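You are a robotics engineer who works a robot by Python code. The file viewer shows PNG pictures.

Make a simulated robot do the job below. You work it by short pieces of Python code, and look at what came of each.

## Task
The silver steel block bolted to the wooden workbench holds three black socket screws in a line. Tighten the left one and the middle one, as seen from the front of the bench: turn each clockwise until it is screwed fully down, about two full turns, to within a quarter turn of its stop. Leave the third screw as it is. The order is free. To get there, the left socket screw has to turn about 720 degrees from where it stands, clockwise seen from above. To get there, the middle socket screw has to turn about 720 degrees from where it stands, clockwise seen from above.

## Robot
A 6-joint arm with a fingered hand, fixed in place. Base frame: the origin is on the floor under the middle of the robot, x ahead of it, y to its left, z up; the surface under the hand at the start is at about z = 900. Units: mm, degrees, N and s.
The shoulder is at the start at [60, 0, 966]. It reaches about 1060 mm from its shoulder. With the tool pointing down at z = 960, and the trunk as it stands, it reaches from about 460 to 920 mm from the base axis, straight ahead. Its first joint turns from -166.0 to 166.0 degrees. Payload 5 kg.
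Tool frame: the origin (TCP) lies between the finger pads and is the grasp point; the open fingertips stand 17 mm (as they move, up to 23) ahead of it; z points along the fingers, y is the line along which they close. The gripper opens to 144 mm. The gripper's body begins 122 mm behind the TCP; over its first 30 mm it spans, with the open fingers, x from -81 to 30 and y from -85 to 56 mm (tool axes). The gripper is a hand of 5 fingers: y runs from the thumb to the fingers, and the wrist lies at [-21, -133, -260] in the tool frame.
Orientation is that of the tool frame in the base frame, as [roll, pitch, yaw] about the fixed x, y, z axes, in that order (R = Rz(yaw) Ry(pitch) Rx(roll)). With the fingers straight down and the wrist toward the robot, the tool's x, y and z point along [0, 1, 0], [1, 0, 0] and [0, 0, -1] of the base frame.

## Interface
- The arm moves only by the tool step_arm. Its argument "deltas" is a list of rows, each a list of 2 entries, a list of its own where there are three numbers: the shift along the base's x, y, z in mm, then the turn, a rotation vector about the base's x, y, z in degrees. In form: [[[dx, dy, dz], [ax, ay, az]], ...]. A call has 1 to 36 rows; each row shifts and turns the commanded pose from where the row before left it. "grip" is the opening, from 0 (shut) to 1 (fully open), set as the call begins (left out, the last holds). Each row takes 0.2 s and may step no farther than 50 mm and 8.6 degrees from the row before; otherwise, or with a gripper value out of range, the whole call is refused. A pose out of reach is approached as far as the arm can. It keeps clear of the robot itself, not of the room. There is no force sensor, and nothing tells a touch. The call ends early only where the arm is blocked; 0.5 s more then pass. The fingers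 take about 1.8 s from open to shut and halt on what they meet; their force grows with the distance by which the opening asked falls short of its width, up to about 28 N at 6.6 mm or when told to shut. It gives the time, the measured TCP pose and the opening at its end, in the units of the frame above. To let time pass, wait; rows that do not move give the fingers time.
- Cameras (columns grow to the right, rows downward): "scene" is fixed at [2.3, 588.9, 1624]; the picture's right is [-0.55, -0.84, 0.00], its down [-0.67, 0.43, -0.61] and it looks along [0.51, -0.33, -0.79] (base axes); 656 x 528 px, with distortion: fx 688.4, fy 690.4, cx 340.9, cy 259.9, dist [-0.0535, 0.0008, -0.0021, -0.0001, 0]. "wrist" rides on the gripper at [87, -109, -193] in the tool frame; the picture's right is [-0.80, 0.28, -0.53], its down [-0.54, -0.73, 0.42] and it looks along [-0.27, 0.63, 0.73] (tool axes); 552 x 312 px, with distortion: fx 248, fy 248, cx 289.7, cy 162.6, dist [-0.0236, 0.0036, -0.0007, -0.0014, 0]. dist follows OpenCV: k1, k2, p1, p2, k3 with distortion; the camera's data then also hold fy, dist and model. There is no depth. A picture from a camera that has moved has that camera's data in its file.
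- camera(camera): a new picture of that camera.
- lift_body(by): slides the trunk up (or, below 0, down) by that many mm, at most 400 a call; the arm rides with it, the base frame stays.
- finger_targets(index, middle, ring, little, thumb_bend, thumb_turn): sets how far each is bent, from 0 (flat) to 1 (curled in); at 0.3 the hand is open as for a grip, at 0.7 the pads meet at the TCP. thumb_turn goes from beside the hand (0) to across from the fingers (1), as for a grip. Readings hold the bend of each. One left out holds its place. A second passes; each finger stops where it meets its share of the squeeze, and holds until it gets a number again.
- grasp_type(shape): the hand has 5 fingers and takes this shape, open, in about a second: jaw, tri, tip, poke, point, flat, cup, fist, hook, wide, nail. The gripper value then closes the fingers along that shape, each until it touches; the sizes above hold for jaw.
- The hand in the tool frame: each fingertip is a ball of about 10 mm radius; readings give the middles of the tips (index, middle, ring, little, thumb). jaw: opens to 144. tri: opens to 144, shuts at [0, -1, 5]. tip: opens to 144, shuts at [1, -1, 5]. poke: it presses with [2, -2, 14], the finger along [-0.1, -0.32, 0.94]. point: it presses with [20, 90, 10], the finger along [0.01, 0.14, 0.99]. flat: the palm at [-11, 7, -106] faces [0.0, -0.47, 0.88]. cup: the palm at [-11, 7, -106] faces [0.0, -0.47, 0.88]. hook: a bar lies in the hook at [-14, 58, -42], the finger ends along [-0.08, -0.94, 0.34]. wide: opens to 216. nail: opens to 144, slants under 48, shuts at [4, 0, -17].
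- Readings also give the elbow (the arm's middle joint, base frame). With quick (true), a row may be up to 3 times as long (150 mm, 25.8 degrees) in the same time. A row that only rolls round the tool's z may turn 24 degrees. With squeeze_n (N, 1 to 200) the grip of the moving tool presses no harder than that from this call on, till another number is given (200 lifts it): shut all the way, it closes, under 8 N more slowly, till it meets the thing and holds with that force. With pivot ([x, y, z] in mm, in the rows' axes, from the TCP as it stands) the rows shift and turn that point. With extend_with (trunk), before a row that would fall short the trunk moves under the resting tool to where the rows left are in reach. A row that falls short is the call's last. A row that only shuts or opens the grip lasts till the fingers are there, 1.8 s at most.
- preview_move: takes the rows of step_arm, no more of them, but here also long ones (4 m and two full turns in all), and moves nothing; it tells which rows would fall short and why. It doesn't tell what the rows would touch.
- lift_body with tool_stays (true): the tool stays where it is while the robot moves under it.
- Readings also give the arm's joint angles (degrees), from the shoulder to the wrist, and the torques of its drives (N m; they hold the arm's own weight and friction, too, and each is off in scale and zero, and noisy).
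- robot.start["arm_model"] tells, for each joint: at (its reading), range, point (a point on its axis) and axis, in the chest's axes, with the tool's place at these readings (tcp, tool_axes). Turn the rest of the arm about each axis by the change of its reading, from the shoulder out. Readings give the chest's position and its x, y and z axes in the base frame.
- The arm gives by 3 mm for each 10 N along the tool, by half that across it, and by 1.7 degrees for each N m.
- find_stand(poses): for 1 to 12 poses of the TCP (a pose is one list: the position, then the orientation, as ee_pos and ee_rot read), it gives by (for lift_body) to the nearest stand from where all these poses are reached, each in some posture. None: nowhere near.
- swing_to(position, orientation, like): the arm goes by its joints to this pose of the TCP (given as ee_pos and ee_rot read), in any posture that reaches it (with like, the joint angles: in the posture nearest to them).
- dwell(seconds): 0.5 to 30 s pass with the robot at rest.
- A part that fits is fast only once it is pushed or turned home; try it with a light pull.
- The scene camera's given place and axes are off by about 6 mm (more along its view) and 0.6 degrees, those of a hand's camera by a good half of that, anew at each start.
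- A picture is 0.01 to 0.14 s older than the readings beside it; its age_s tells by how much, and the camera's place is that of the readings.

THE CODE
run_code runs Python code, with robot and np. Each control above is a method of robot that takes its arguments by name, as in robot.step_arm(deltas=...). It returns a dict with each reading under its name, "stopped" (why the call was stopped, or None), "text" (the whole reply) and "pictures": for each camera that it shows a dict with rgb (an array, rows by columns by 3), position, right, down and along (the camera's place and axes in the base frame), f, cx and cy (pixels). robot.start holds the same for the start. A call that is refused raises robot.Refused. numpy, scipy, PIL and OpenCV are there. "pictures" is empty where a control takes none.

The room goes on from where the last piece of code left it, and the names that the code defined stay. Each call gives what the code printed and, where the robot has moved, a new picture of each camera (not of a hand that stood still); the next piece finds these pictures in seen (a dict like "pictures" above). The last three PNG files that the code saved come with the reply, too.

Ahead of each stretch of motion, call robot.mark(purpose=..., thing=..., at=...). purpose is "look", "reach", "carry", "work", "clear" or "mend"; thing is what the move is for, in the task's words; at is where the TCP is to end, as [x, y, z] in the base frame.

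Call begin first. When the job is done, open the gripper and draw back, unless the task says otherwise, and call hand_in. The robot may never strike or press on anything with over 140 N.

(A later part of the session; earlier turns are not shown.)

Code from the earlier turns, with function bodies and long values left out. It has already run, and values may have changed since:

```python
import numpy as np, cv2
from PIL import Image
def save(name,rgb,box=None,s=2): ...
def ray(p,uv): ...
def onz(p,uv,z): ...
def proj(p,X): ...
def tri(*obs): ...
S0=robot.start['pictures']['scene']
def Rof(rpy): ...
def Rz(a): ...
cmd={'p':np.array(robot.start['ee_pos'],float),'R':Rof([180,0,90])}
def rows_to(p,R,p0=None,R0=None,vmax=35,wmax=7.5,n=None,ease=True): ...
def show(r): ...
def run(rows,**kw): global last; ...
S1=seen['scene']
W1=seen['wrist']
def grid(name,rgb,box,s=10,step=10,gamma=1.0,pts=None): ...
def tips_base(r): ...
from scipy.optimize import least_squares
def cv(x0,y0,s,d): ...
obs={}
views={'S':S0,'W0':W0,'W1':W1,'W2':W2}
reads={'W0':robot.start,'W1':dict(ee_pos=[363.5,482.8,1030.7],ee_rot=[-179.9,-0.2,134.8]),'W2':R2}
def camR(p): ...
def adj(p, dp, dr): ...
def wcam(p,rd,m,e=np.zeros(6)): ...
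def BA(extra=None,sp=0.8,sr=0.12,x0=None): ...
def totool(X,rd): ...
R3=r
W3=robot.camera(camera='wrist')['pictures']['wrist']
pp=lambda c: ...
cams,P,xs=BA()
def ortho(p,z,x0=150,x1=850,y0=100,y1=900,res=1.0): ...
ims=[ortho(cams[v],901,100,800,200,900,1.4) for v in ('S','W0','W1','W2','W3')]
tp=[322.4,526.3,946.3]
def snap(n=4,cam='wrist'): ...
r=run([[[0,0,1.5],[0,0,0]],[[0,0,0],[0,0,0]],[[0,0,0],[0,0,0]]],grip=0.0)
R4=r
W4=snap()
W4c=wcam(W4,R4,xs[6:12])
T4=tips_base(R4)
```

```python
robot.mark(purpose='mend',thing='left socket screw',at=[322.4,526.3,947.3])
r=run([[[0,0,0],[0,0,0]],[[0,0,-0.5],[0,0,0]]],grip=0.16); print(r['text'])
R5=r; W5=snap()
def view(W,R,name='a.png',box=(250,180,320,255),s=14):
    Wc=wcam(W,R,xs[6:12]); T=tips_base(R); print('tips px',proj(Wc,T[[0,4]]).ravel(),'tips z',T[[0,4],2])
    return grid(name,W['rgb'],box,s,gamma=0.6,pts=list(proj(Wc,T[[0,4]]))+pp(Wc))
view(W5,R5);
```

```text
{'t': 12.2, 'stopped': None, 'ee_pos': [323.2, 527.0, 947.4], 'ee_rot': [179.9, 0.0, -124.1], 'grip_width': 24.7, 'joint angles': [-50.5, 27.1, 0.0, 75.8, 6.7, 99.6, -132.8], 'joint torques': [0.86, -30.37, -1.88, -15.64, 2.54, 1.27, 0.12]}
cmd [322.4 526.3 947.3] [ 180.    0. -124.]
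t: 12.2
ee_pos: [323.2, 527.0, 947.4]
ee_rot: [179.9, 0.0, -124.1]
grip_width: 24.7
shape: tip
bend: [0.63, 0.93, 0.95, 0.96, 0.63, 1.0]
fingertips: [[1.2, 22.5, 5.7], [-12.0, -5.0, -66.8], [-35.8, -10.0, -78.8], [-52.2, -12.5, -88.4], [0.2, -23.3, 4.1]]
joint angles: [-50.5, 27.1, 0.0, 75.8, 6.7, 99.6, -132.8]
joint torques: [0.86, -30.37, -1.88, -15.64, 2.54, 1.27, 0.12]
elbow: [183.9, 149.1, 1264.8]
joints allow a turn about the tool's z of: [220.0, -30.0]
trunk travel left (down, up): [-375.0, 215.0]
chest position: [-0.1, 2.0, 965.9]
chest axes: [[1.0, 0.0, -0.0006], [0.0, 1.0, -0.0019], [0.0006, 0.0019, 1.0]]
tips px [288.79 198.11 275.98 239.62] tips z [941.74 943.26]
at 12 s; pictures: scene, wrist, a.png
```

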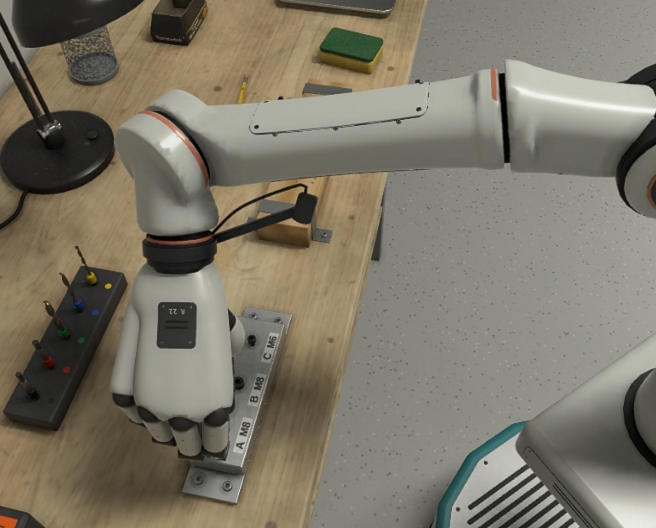

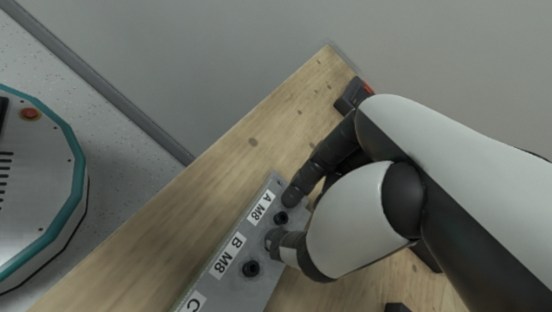

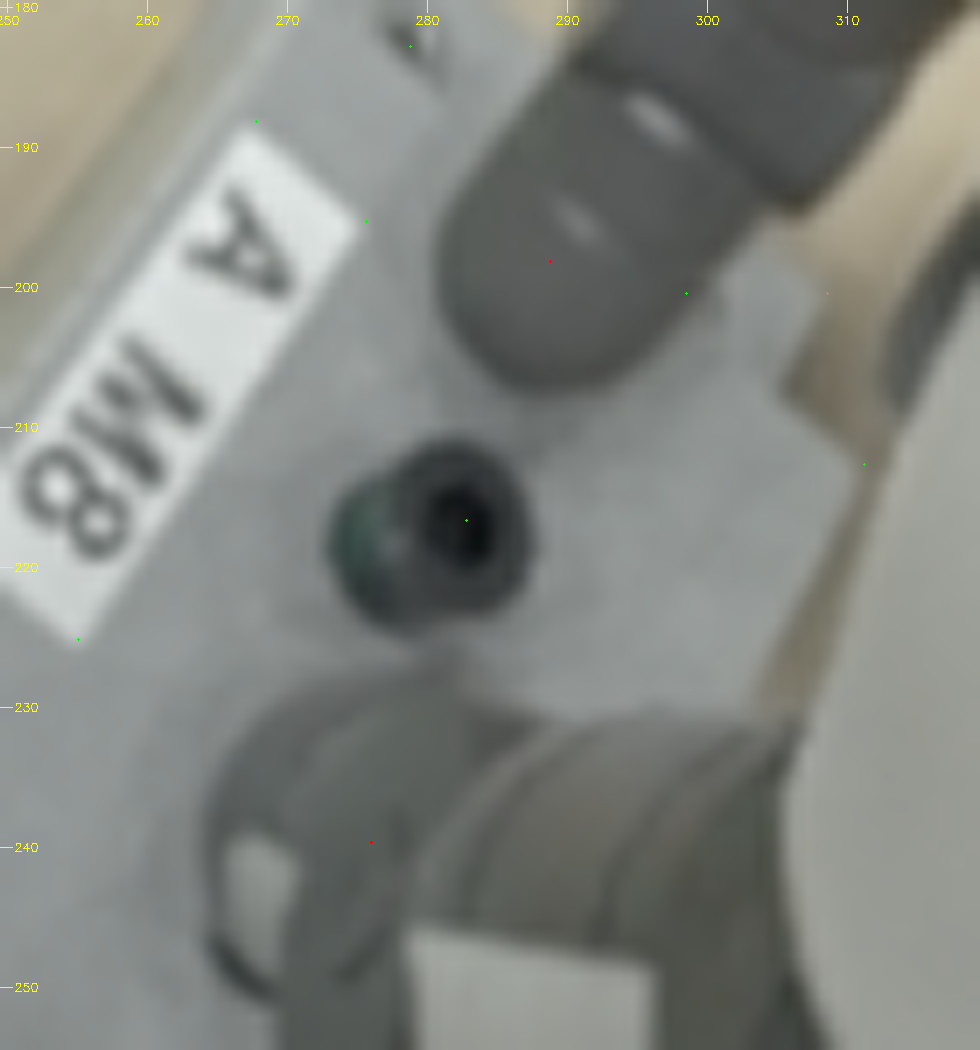

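```python
robot.mark(purpose='reach',thing='left socket screw',at=[322.4,526.3,947.3])
r=run([[[0,0,0],[0,0,0]]],grip=0.0,squeeze_n=9); print(r['text'])
R6=r; W6=snap(); view(W6,R6);
```

```text
{'t': 13.9, 'stopped': None, 'ee_pos': [321.7, 526.0, 951.7], 'ee_rot': [179.8, 0.2, -124.1], 'grip_width': 7.7, 'joint angles': [-50.5, 27.0, 0.0, 75.5, 6.6, 99.9, -132.7], 'joint torques': [1.76, -25.46, -1.53, -13.71, 1.1, 0.32, -0.01]}
cmd [322.4 526.3 947.3] [ 180.    0. -124.]
t: 13.9
ee_pos: [321.7, 526.0, 951.7]
ee_rot: [179.8, 0.2, -124.1]
grip_width: 7.7
shape: tip
bend: [0.7, 0.97, 0.98, 1.0, 0.68, 1.0]
fingertips: [[1.5, 8.6, 4.4], [-11.6, -5.6, -75.6], [-34.5, -10.0, -86.4], [-50.9, -10.6, -94.0], [0.3, -11.2, 3.3]]
joint angles: [-50.5, 27.0, 0.0, 75.5, 6.6, 99.9, -132.7]
joint torques: [1.76, -25.46, -1.53, -13.71, 1.1, 0.32, -0.01]
elbow: [186.1, 151.9, 1261.9]
joints allow a turn about the tool's z of: [220.0, -30.0]
trunk travel left (down, up): [-375.0, 215.0]
chest position: [-0.5, 1.7, 966.1]
chest axes: [[1.0, 0.0001, -0.0003], [-0.0001, 1.0, -0.0016], [0.0003, 0.0016, 1.0]]
tips px [283.16 208.72 278.33 227.1 ] tips z [947.32 948.36]
at 14 s; pictures: scene, wrist, a.png
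```

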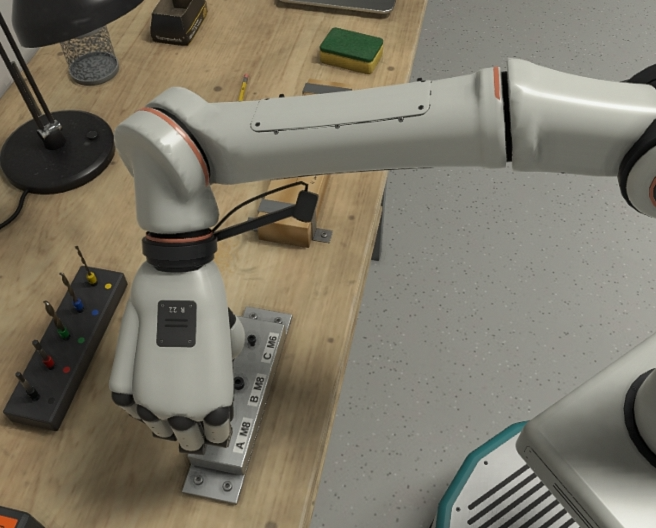

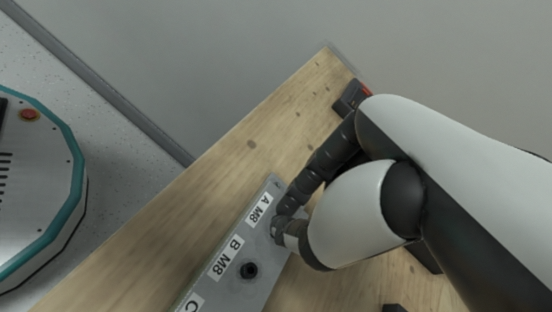

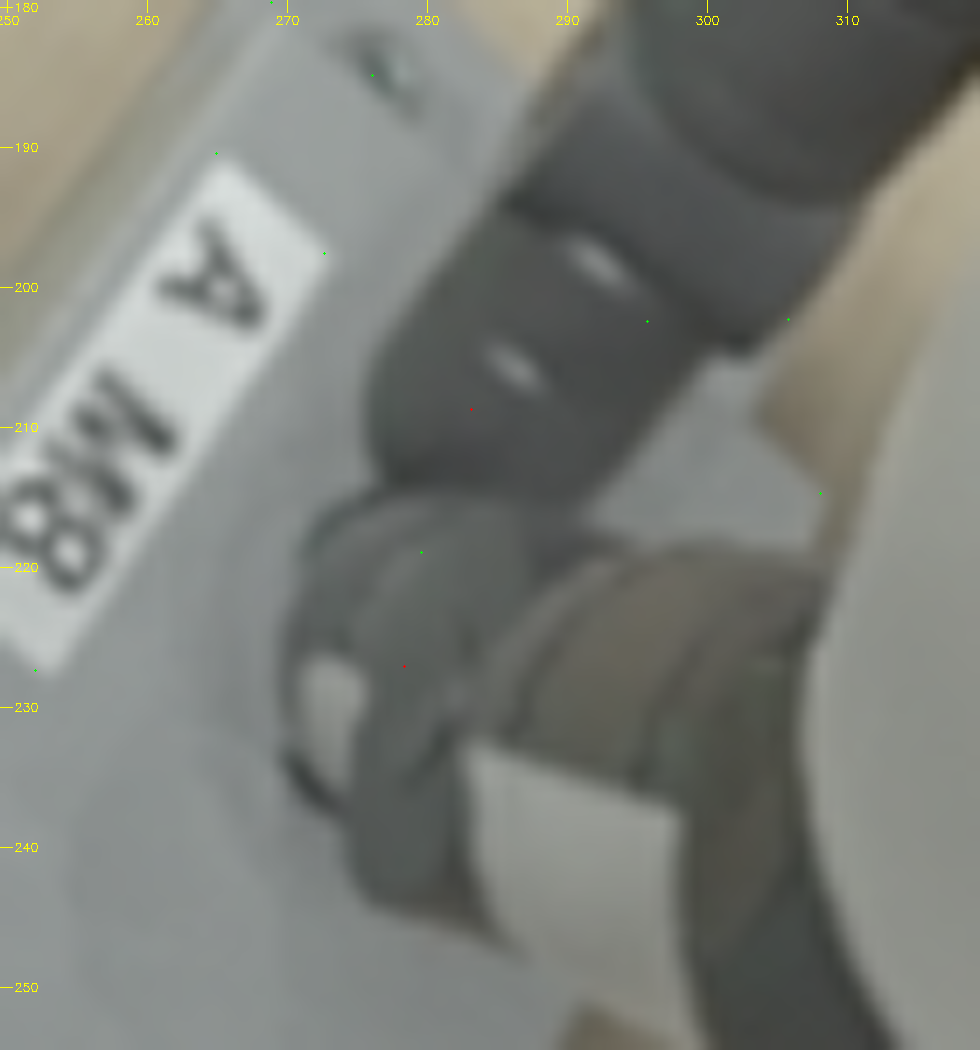

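```python
R1=dict(reads['W1'],fingertips=robot.start['fingertips'])
cs=[]
for S,R in ((S0,robot.start),(S1,R1)):
    T=tips_base(R); q=proj(cams['S'],T[[0,4]]); print(q)
    for u in q:
        x0,y0=int(u[0])-20,int(u[1])-20
        print(x0,y0)
        cs.append(grid(None,S['rgb'],(x0,y0,x0+40,y0+40),12,gamma=0.6,pts=[u]))
Image.fromarray(np.vstack([np.hstack(cs[:2]),np.hstack(cs[2:])])).save('a.png')
T=tips_base(R1); q=proj(cams['W1'],T); print(q)
grid('b.png',W1['rgb'],(280,130,350,190),14,gamma=0.6,pts=q);
grid('c.png',W1['rgb'],(225,260,295,312),14,gamma=0.6,pts=q);
```

```text
[[306.2   78.39]
 [398.9  159.16]]
286 58
378 139
[[153.05 331.19]
 [310.83 351.5 ]]
133 311
290 331
[[298.14 153.86]
 [315.1  165.35]
 [333.11 173.08]
 [362.04 175.96]
 [250.48 314.63]]
at 14 s; pictures: a.png, b.png, c.png
```

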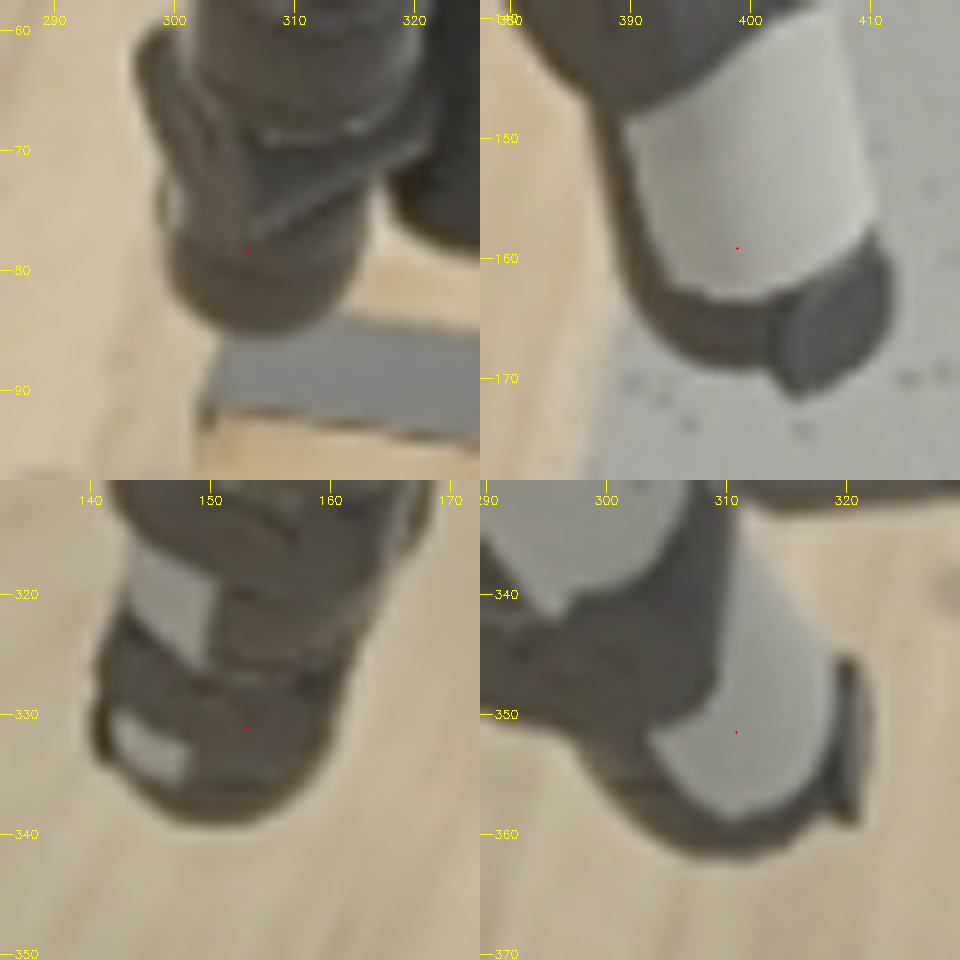

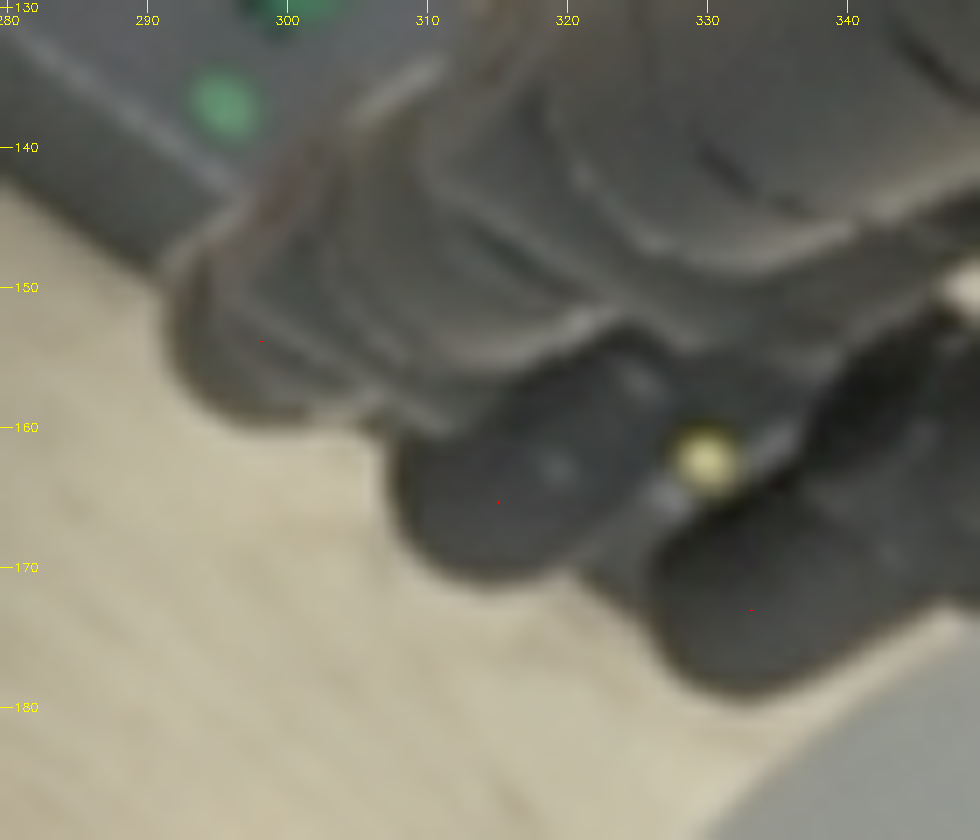

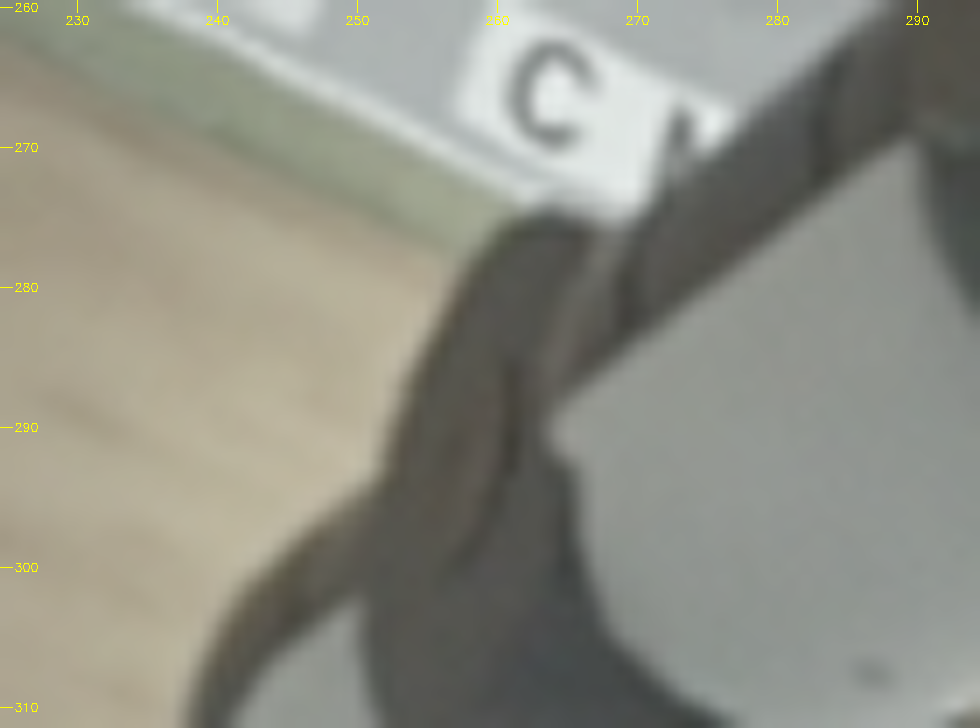

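```python
from scipy import ndimage as ndi
ZT=931.25
def projv(p,X):
    Xc=(X-p['position'])@np.array([p['right'],p['down'],p['along']]).T
    a=Xc[...,0]/Xc[...,2];b=Xc[...,1]/Xc[...,2];r2=a*a+b*b;k1,k2,p1,p2,k3=p['dist']
    g=1+k1*r2+k2*r2*r2
    return (a*g+2*p1*a*b+p2*(r2+2*a*a))*p['f']+p['cx'],(b*g+p1*(r2+2*b*b)+2*p2*a*b)*p['fy']+p['cy']
def gray(p): return np.asarray(p['rgb'],float).mean(2)
eu=(P['B']-P['A'])*[1,1,0]; eu/=np.linalg.norm(eu); ev=np.array([-eu[1],eu[0],0]); O=np.r_[P['A'][:2],0]
def blk(u,v,z): return O+np.multiply.outer(u,eu)+np.multiply.outer(v,ev)+np.multiply.outer(z+0*u,[0,0,1.])
def samp(p,X,g=None,order=3):
    u,v=projv(p,X); return ndi.map_coordinates(gray(p) if g is None else g,[v,u],order=order,mode='nearest')
def hexfit(c,X0,plot=False):
    # fit a blurred hexagon (top plane through X0) to the pixels around the socket
    g=gray(c); u0,v0=projv(c,X0); ss=5
    iu,iv=np.meshgrid(np.arange(int(u0)-10,int(u0)+12),np.arange(int(v0)-10,int(v0)+12))
    fu,fv=np.meshgrid(iu[0,0]-.5+(np.arange(22*ss)+.5)/ss,iv[0,0]-.5+(np.arange(22*ss)+.5)/ss)
    K=np.array([[c['f'],0,c['cx']],[0,c['fy'],c['cy']],[0,0,1.]])
    n=cv2.undistortPoints(np.c_[fu.ravel(),fv.ravel()][:,None,:],K,np.array(c['dist'],float))[:,0]
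    d=n[:,:1]*c['right']+n[:,1:]*c['down']+c['along']; Q=c['position']+d*((X0[2]-c['position'][2])/d[:,2])[:,None]
    qx=(Q[:,0]-X0[0]).reshape(fu.shape); qy=(Q[:,1]-X0[1]).reshape(fu.shape)
    px=qx[ss//2::ss,ss//2::ss];py=qy[ss//2::ss,ss//2::ss]; I=g[iv,iu]
    cx=cy=0
    for it in range(3):
        m=np.hypot(px-cx,py-cy)<3.6; w=np.clip(np.percentile(I[m],85)-I,0,None)*m; cx,cy=(w*px).sum()/w.sum(),(w*py).sum()/w.sum()
    m=np.hypot(px-cx,py-cy)<4.7
    def model(t,ang):
        x=qx-t[0];y=qy-t[1]
        dd=np.max([np.abs(x*np.cos(a)+y*np.sin(a)) for a in np.radians(ang+np.array([0,60,120]))],0)
        h=ndi.gaussian_filter(np.clip((t[2]-dd)/0.25+.5,0,1),abs(t[3])*ss)[ss//2::ss,ss//2::ss][m]
        A_=np.c_[h,np.ones(m.sum()),px[m],py[m],h*px[m],h*py[m]]
        return A_@np.linalg.lstsq(A_,I[m],rcond=None)[0]-I[m]
    out=[]
    for ang in range(0,60,10):
        s=least_squares(lambda t:np.r_[model(t,ang),(t[2]-3.05)*5],[cx,cy,3.0,0.7],diff_step=1e-3,x_scale=1); out.append((ang,s.cost,*s.x))
    out=np.array(out); z=(out[:,1]*np.exp(1j*np.radians(out[:,0]*6))).mean()
    ang=(np.degrees(np.angle(-z))/6)%60
    return dict(ang=round(ang,1),contrast=round(2*abs(z)/out[:,1].mean(),2),xy=X0[:2]+out[:,2:4].mean(0),size=out[:,4].mean().round(2),blur=out[:,5].mean().round(2))
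for nm,c in (('W1',cams['W1']),('W2',cams['W2']),('W3',cams['W3']),('W5',wcam(W5,R5,xs[6:12])),('S0',cams['S'])):
    for k in 'AB': print(nm,k,hexfit(c,P[k]))
print('W6 B',hexfit(wcam(W6,R6,xs[6:12]),P['B']))
uu,vv=np.meshgrid(np.arange(-9,9,.06),np.arange(9,-9,-.06))
rowsI=[]
for k in 'AB':
    rowsI.append(np.hstack([samp(c,np.dstack([P[k][0]+uu,P[k][1]+vv,P[k][2]+0*uu])) for c in (cams['W2'],cams['W3'],wcam(W5,R5,xs[6:12]),cams['S'])]))
Image.fromarray(np.clip(np.vstack(rowsI)*3.5,0,255).astype(np.uint8)).save('a.png')
```

```text
W1 A {'ang': np.float64(18.5), 'contrast': np.float64(0.14), 'xy': array([322.1 , 527.15]), 'size': np.float64(2.71), 'blur': np.float64(0.59)}
W1 B {'ang': np.float64(26.3), 'contrast': np.float64(0.04), 'xy': array([361.44, 488.37]), 'size': np.float64(3.09), 'blur': np.float64(0.82)}
W2 A {'ang': np.float64(19.6), 'contrast': np.float64(0.19), 'xy': array([322.16, 527.16]), 'size': np.float64(2.89), 'blur': np.float64(0.64)}
W2 B {'ang': np.float64(15.1), 'contrast': np.float64(0.26), 'xy': array([361.1 , 488.33]), 'size': np.float64(2.78), 'blur': np.float64(0.65)}
W3 A {'ang': np.float64(8.6), 'contrast': np.float64(0.2), 'xy': array([322.1 , 526.87]), 'size': np.float64(2.92), 'blur': np.float64(0.6)}
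W3 B {'ang': np.float64(15.9), 'contrast': np.float64(0.19), 'xy': array([361.12, 488.28]), 'size': np.float64(2.93), 'blur': np.float64(0.63)}
W5 A {'ang': np.float64(13.0), 'contrast': np.float64(0.16), 'xy': array([322.46, 526.5 ]), 'size': np.float64(2.95), 'blur': np.float64(0.59)}
W5 B {'ang': np.float64(21.1), 'contrast': np.float64(0.19), 'xy': array([361.52, 488.49]), 'size': np.float64(2.93), 'blur': np.float64(0.65)}
S0 A {'ang': np.float64(10.5), 'contrast': np.float64(0.31), 'xy': array([321.98, 527.28]), 'size': np.float64(2.92), 'blur': np.float64(0.43)}
S0 B {'ang': np.float64(11.1), 'contrast': np.float64(0.11), 'xy': array([360.88, 488.41]), 'size': np.float64(2.93), 'blur': np.float64(0.4)}
W6 B {'ang': np.float64(13.7), 'contrast': np.float64(0.17), 'xy': array([361.29, 489.03]), 'size': np.float64(2.94), 'blur': np.float64(0.56)}
at 14 s; pictures: a.png
```

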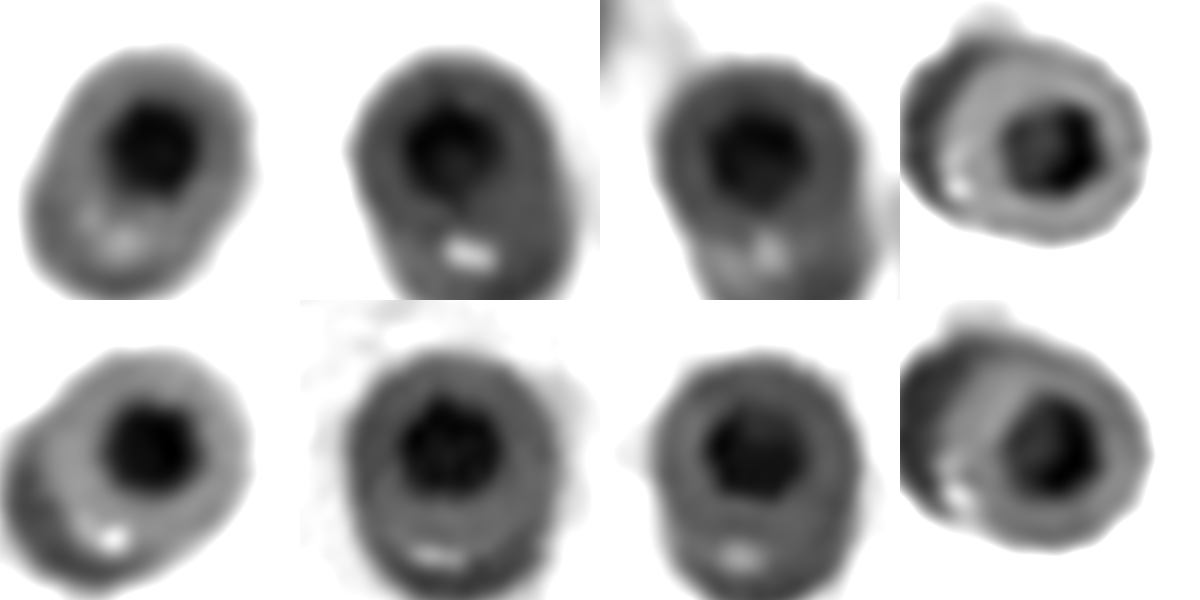

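```python
robot.mark(purpose='mend',thing='left socket screw',at=[322.4,526.3,946])
r=run([[[0,0,0],[0,0,0]]],grip=9.5/144,squeeze_n=200); print(r['fingertips'],r['bend'])
R7=r; W7=snap(); view(W7,R7);
```

```text
{'t': 14.8, 'stopped': None, 'ee_pos': [321.9, 526.7, 948.2], 'ee_rot': [179.9, 0.0, -124.1], 'grip_width': 7.7, 'joint angles': [-50.5, 27.1, 0.0, 75.7, 6.6, 99.7, -132.8], 'joint torques': [1.03, -29.0, -2.01, -15.44, 2.19, 1.17, 0.06]}
cmd [322.4 526.3 947.3] [ 180.    0. -124.]
[[1.5, 16.2, 6.8], [-11.3, -6.8, -68.9], [-35.3, -11.0, -80.5], [-51.1, -11.5, -88.8], [0.3, -16.3, 3.8]] [0.65, 0.94, 0.96, 0.97, 0.68, 1.0]
tips px [286.83 202.26 279.29 231.1 ] tips z [941.43 944.37]
at 15 s; pictures: scene, wrist, a.png
```

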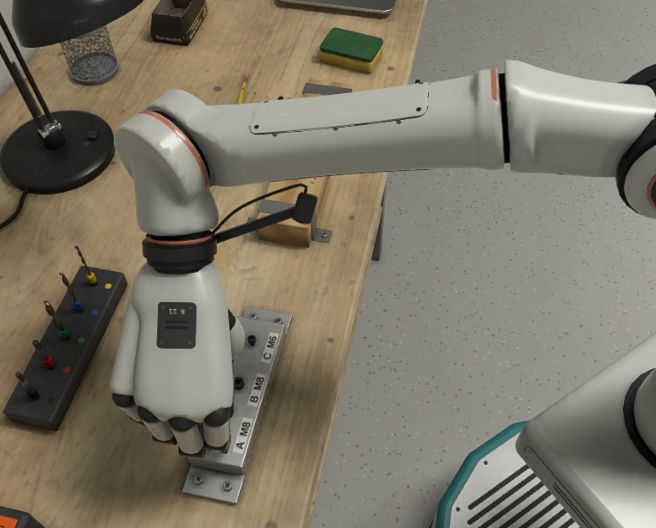

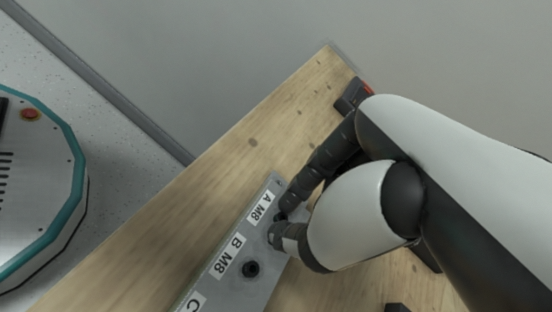

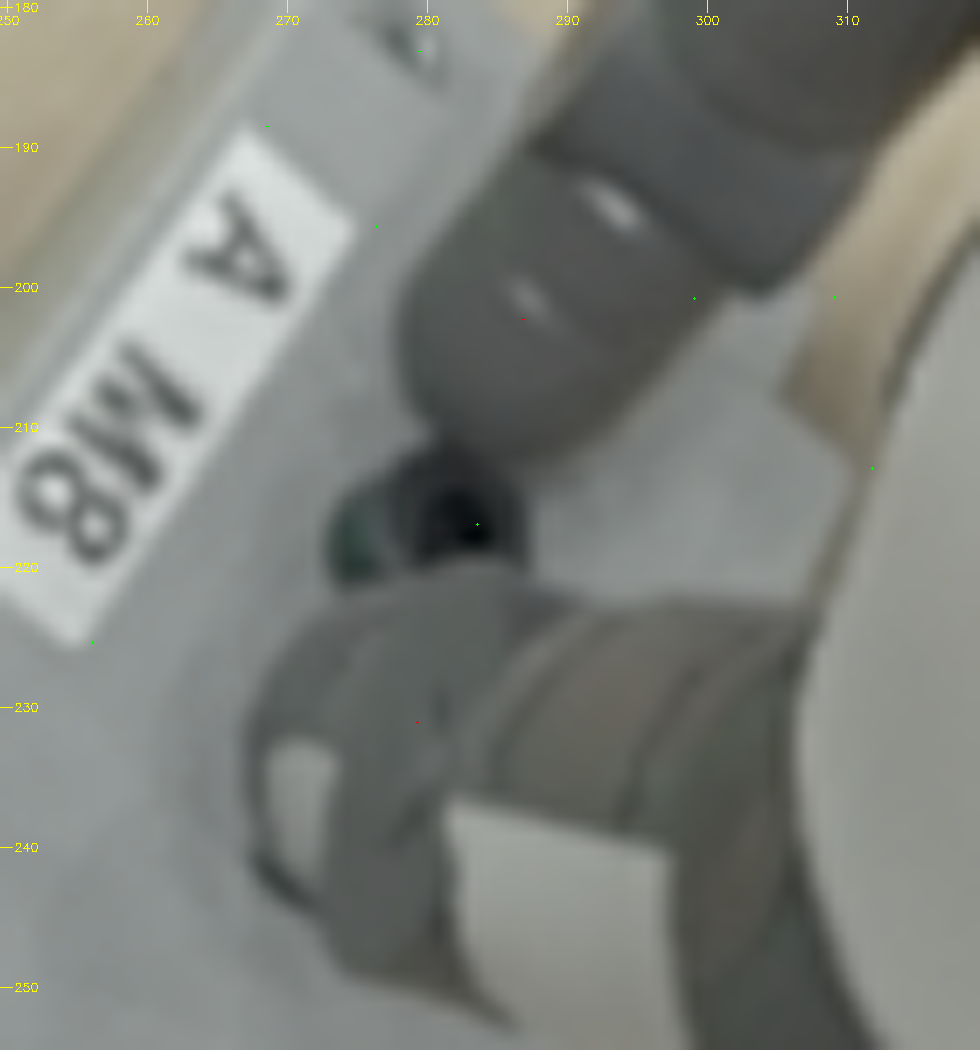

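```python
robot.mark(purpose='reach',thing='left socket screw',at=[322.4,526.3,944.3])
r=run([[[0,0,-1.5],[0,0,0]],[[0,0,-1.5],[0,0,0]]]); print(r['fingertips'],r['bend'])
R7=r; W7=snap(); view(W7,R7);
```

```text
{'t': 15.4, 'stopped': None, 'ee_pos': [323.3, 527.1, 948.0], 'ee_rot': [179.9, 0.1, -124.1], 'grip_width': 10.3, 'joint angles': [-50.5, 27.2, 0.0, 75.8, 6.7, 99.5, -132.8], 'joint torques': [2.27, -25.82, -1.65, -13.56, 1.52, 0.7, -0.05]}
cmd [322.4 526.3 944.3] [ 180.    0. -124.]
[[0.9, 16.1, 6.7], [-13.7, -5.3, -67.7], [-34.1, -10.2, -77.7], [-51.7, -11.4, -88.3], [0.1, -16.3, 4.4]] [0.66, 0.93, 0.95, 0.96, 0.68, 1.0]
tips px [287.32 202.85 279.05 231.82] tips z [941.33 943.57]
at 15 s; pictures: scene, wrist, a.png
```

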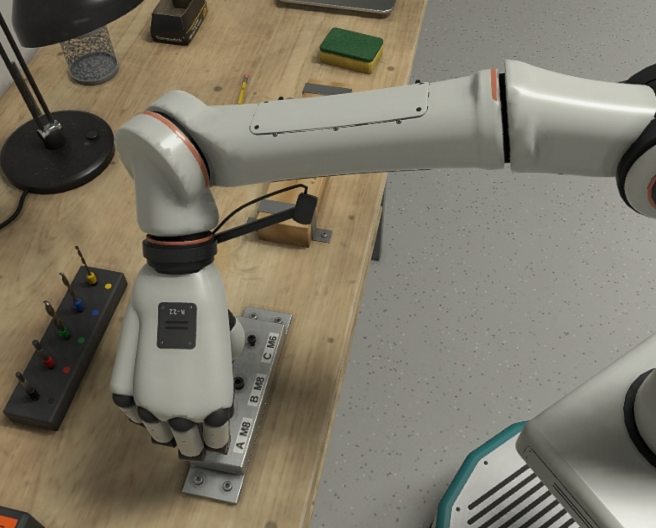

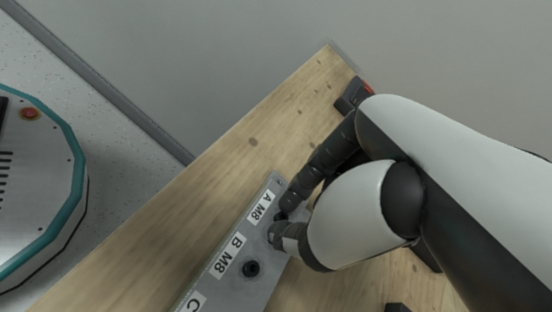

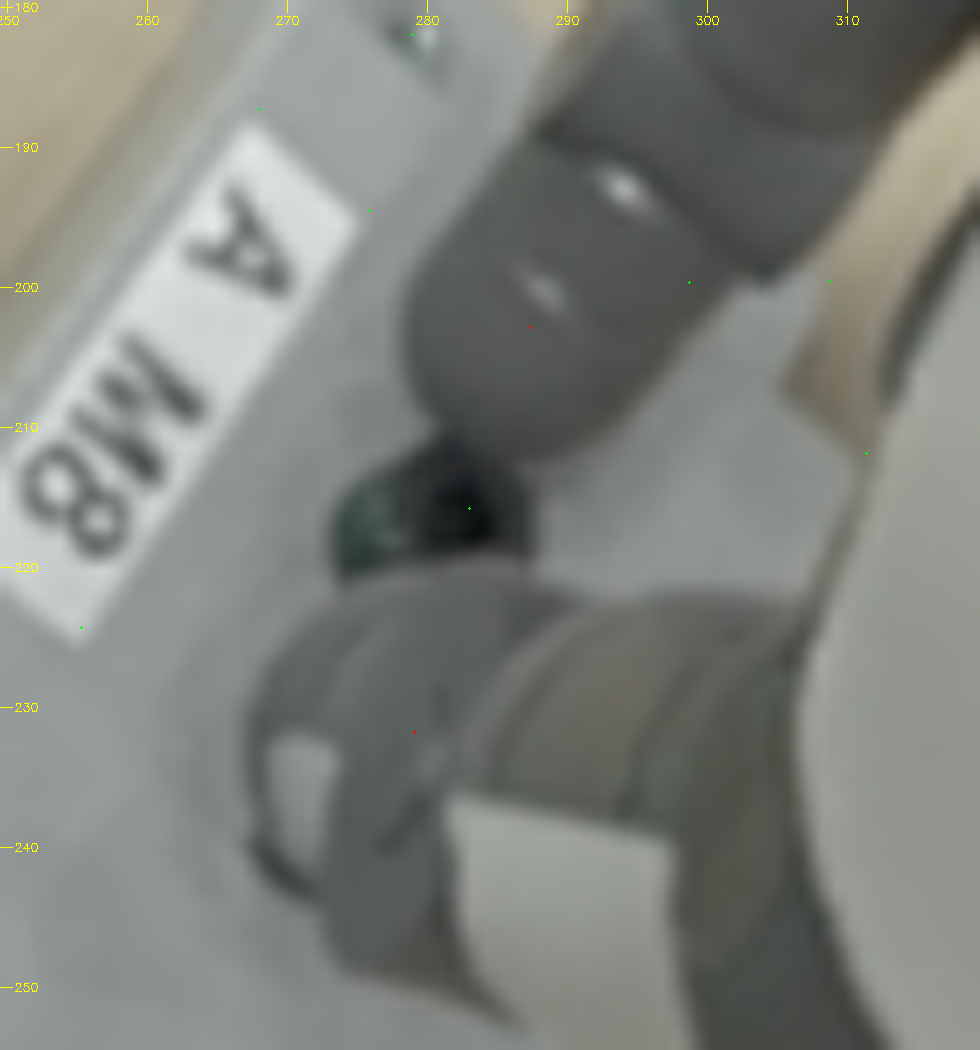

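```python
robot.mark(purpose='reach',thing='left socket screw',at=[322.4,526.3,942.8])
r=run([[[0,0,-1.5],[0,0,0]],[[0,0,0],[0,0,0]],[[0,0,0],[0,0,0]]],grip=6.0/144); print(r['fingertips'],r['bend'])
R8=r; W8=snap(); view(W8,R8);
print(hexfit(wcam(W8,R8,xs[6:12]),P['A']))
```

```text
{'t': 16.5, 'stopped': None, 'ee_pos': [323.2, 527.8, 948.0], 'ee_rot': [179.9, 0.2, -124.1], 'grip_width': 9.1, 'joint angles': [-50.5, 27.2, 0.0, 75.8, 6.8, 99.3, -132.8], 'joint torques': [0.58, -23.97, -2.16, -12.32, 1.52, 0.5, -0.02]}
cmd [322.4 526.3 942.8] [ 180.    0. -124.]
[[2.5, 13.3, 5.0], [-12.2, -5.4, -77.0], [-34.9, -9.4, -88.3], [-52.1, -9.7, -97.6], [-1.1, -11.9, 4.7]] [0.68, 0.98, 1.0, 1.0, 0.68, 1.0]
tips px [285.22 205.01 280.46 229.41] tips z [943.01 943.28]
{'ang': np.float64(9.6), 'contrast': np.float64(0.0), 'xy': array([322.5 , 525.64]), 'size': np.float64(2.93), 'blur': np.float64(9.34)}
at 16 s; pictures: scene, wrist, a.png
```

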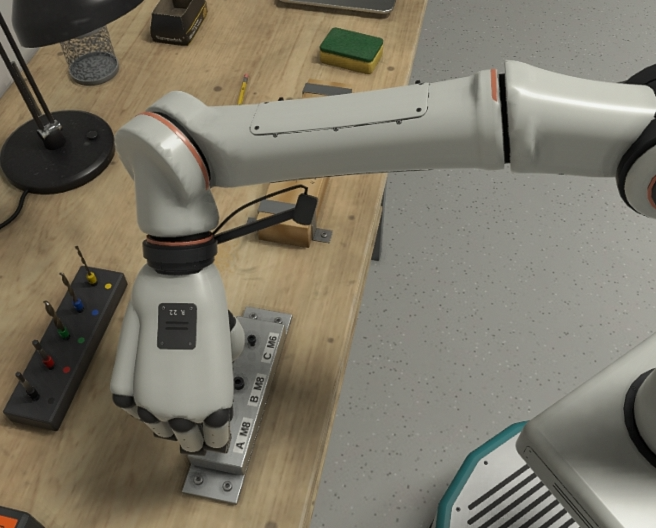

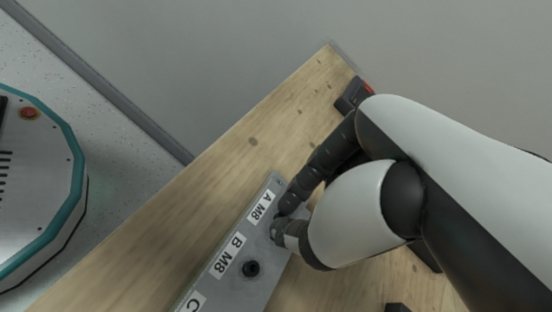

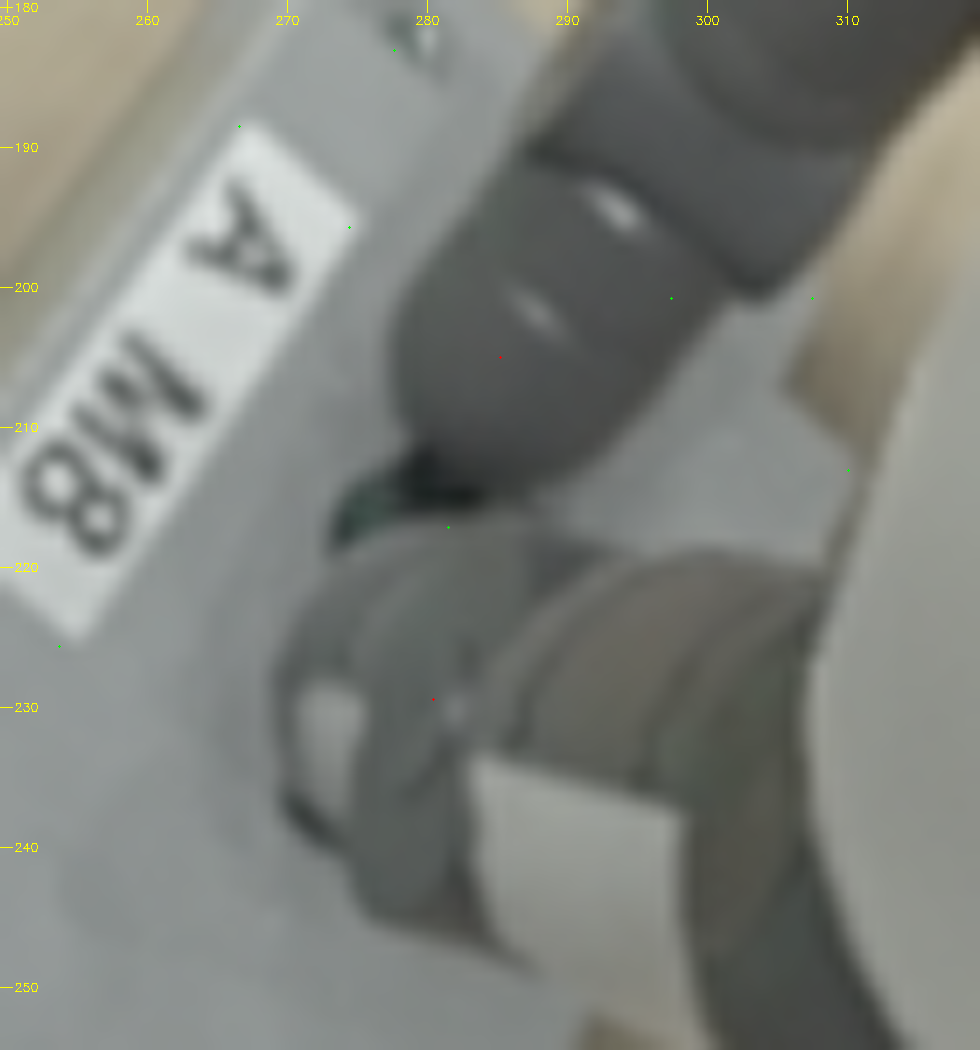

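```python
def roll_rows(deg,step=12.0):
    n=int(np.ceil(abs(deg)/step))+1; w=np.ones(n); w[0]=w[-1]=0.5; w*=deg/w.sum()
    ax=cmd['R'].apply([0,0,1.]); 
    return [[[0,0,0],[0,0,-float(k)]] for k in w]   # deg>0: clockwise seen from above
robot.mark(purpose='work',thing='left socket screw',at=[322.4,526.3,947])
r=run(roll_rows(100,10)); print(r['fingertips'],r['bend'])
R9=r; W9=snap(); view(W9,R9);
```

```text
{'t': 19.2, 'stopped': None, 'ee_pos': [322.6, 527.2, 947.5], 'ee_rot': [179.6, 0.0, 136.1], 'grip_width': 9.1, 'joint angles': [-66.0, 2.7, 0.0, 108.2, -31.4, 41.0, 22.6], 'joint torques': [0.28, -16.96, -1.77, -15.29, -0.55, -1.74, 0.29]}
cmd [322.4 526.3 942.8] [180.   0. 136.]
[[2.0, 12.0, 4.7], [-11.8, -4.2, -83.6], [-35.2, -6.2, -92.7], [-52.4, -7.4, -101.2], [-0.9, -13.4, 3.9]] [0.69, 1.0, 1.0, 1.0, 0.68, 1.0]
tips px [284.52 205.78 279.28 230.07] tips z [942.88 943.51]
at 19 s; pictures: scene, wrist, a.png
```

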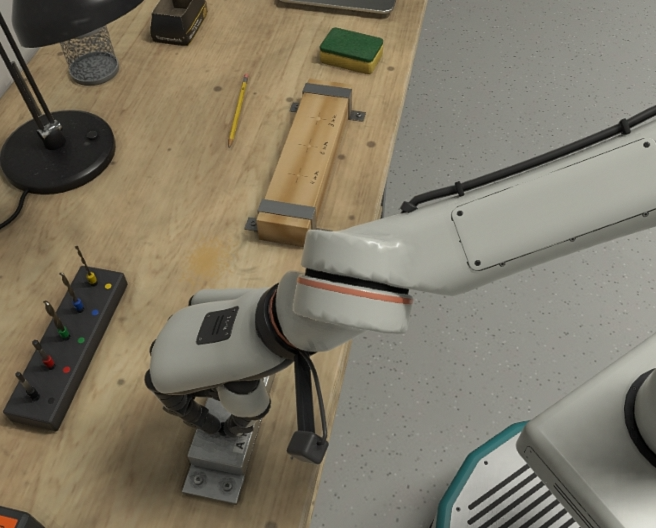

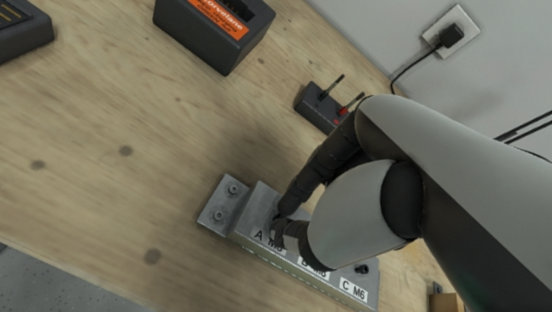

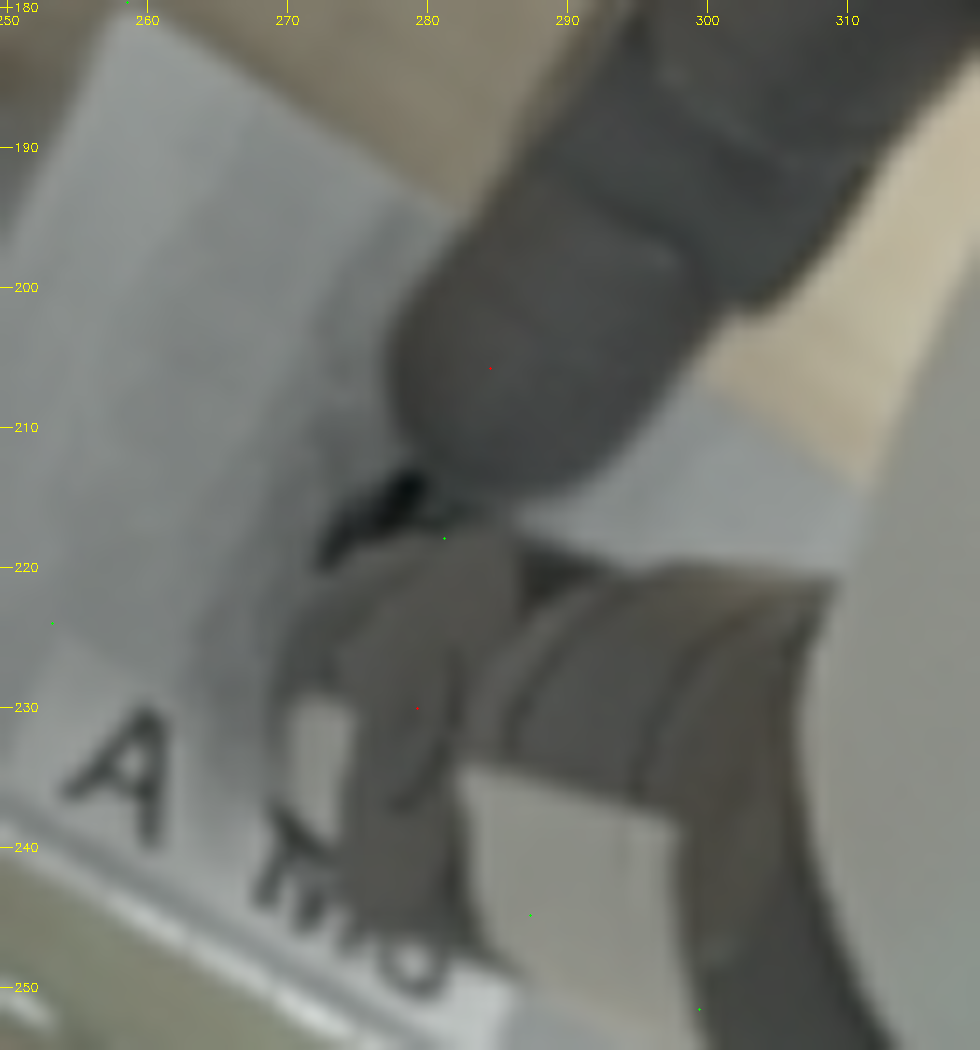

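```python
rows=roll_rows(100,10); print(robot.preview_move(deltas=rows)['text'])
robot.mark(purpose='work',thing='left socket screw',at=[322.4,526.3,947])
r=run(rows); print(r['fingertips'],r['bend'])
R10=r; W10=snap(); view(W10,R10,'b.png');
robot.mark(purpose='clear',thing='left socket screw',at=[322.4,526.3,949.5])
r=run([[[0,0,4.0],[0,0,0]],[[0,0,2.7],[0,0,0]]],grip=0.18); print(r['text'])
R11=r; W11=snap(); view(W11,R11);
S11=snap(4,'scene')
for k in 'AB': print(k,hexfit(wcam(W11,R11,xs[6:12]),P[k]))
```

```text
every row is in reach
fingertips at the last pose, as now bent (base frame): [[331.0, 518.0, 938.0], [310.0, 522.0, 1026.0], [290.0, 511.0, 1036.0], [276.0, 502.0, 1043.0], [314.0, 538.0, 939.0]]
{'t': 21.8, 'stopped': None, 'ee_pos': [321.2, 527.1, 948.3], 'ee_rot': [-179.9, -0.3, 35.9], 'grip_width': 8.5, 'joint angles': [-75.1, 33.9, 0.0, 65.6, -76.2, 130.6, 80.6], 'joint torques': [2.67, -24.94, -1.46, -11.49, -1.61, -0.53, 0.21]}
cmd [322.4 526.3 942.8] [180.   0.  36.]
[[0.8, 14.0, 5.3], [-12.0, -4.9, -76.0], [-34.4, -7.9, -86.6], [-51.1, -9.9, -94.0], [-3.0, -13.8, 3.7]] [0.68, 0.97, 0.99, 0.99, 0.68, 1.0]
tips px [287.06 205.48 282.39 232.27] tips z [942.98 944.61]
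{'t': 22.6, 'stopped': None, 'ee_pos': [322.9, 525.9, 949.6], 'ee_rot': [180.0, 0.0, 36.1], 'grip_width': 13.9, 'joint angles': [-74.9, 33.8, 0.0, 65.3, -76.7, 131.2, 79.7], 'joint torques': [0.82, -30.91, -1.61, -14.65, -2.0, -0.29, 0.22]}
cmd [322.4 526.3 949.5] [180.   0.  36.]
t: 22.6
ee_pos: [322.9, 525.9, 949.6]
ee_rot: [180.0, 0.0, 36.1]
grip_width: 13.9
shape: tip
bend: [0.67, 0.97, 0.99, 0.99, 0.67, 1.0]
fingertips: [[0.9, 15.9, 5.0], [-12.1, -4.3, -75.4], [-34.4, -7.9, -86.6], [-51.1, -9.9, -94.0], [-2.3, -17.2, 4.0]]
joint angles: [-74.9, 33.8, 0.0, 65.3, -76.7, 131.2, 79.7]
joint torques: [0.82, -30.91, -1.61, -14.65, -2.0, -0.29, 0.22]
elbow: [116.9, 222.3, 1236.5]
joints allow a turn about the tool's z of: [20.0, -230.0]
trunk travel left (down, up): [-375.0, 215.0]
chest position: [-0.1, 2.0, 965.9]
chest axes: [[1.0, -0.0002, -0.0002], [0.0002, 1.0, -0.0022], [0.0002, 0.0022, 1.0]]
tips px [286.59 203.51 279.4  234.79] tips z [944.6 945.6]
A {'ang': np.float64(12.3), 'contrast': np.float64(0.06), 'xy': array([322.34, 524.44]), 'size': np.float64(3.65), 'blur': np.float64(1.13)}
B {'ang': np.float64(24.4), 'contrast': np.float64(0.03), 'xy': array([360.79, 485.53]), 'size': np.float64(2.86), 'blur': np.float64(1.02)}
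at 23 s; pictures: scene, wrist, b.png, a.png
```

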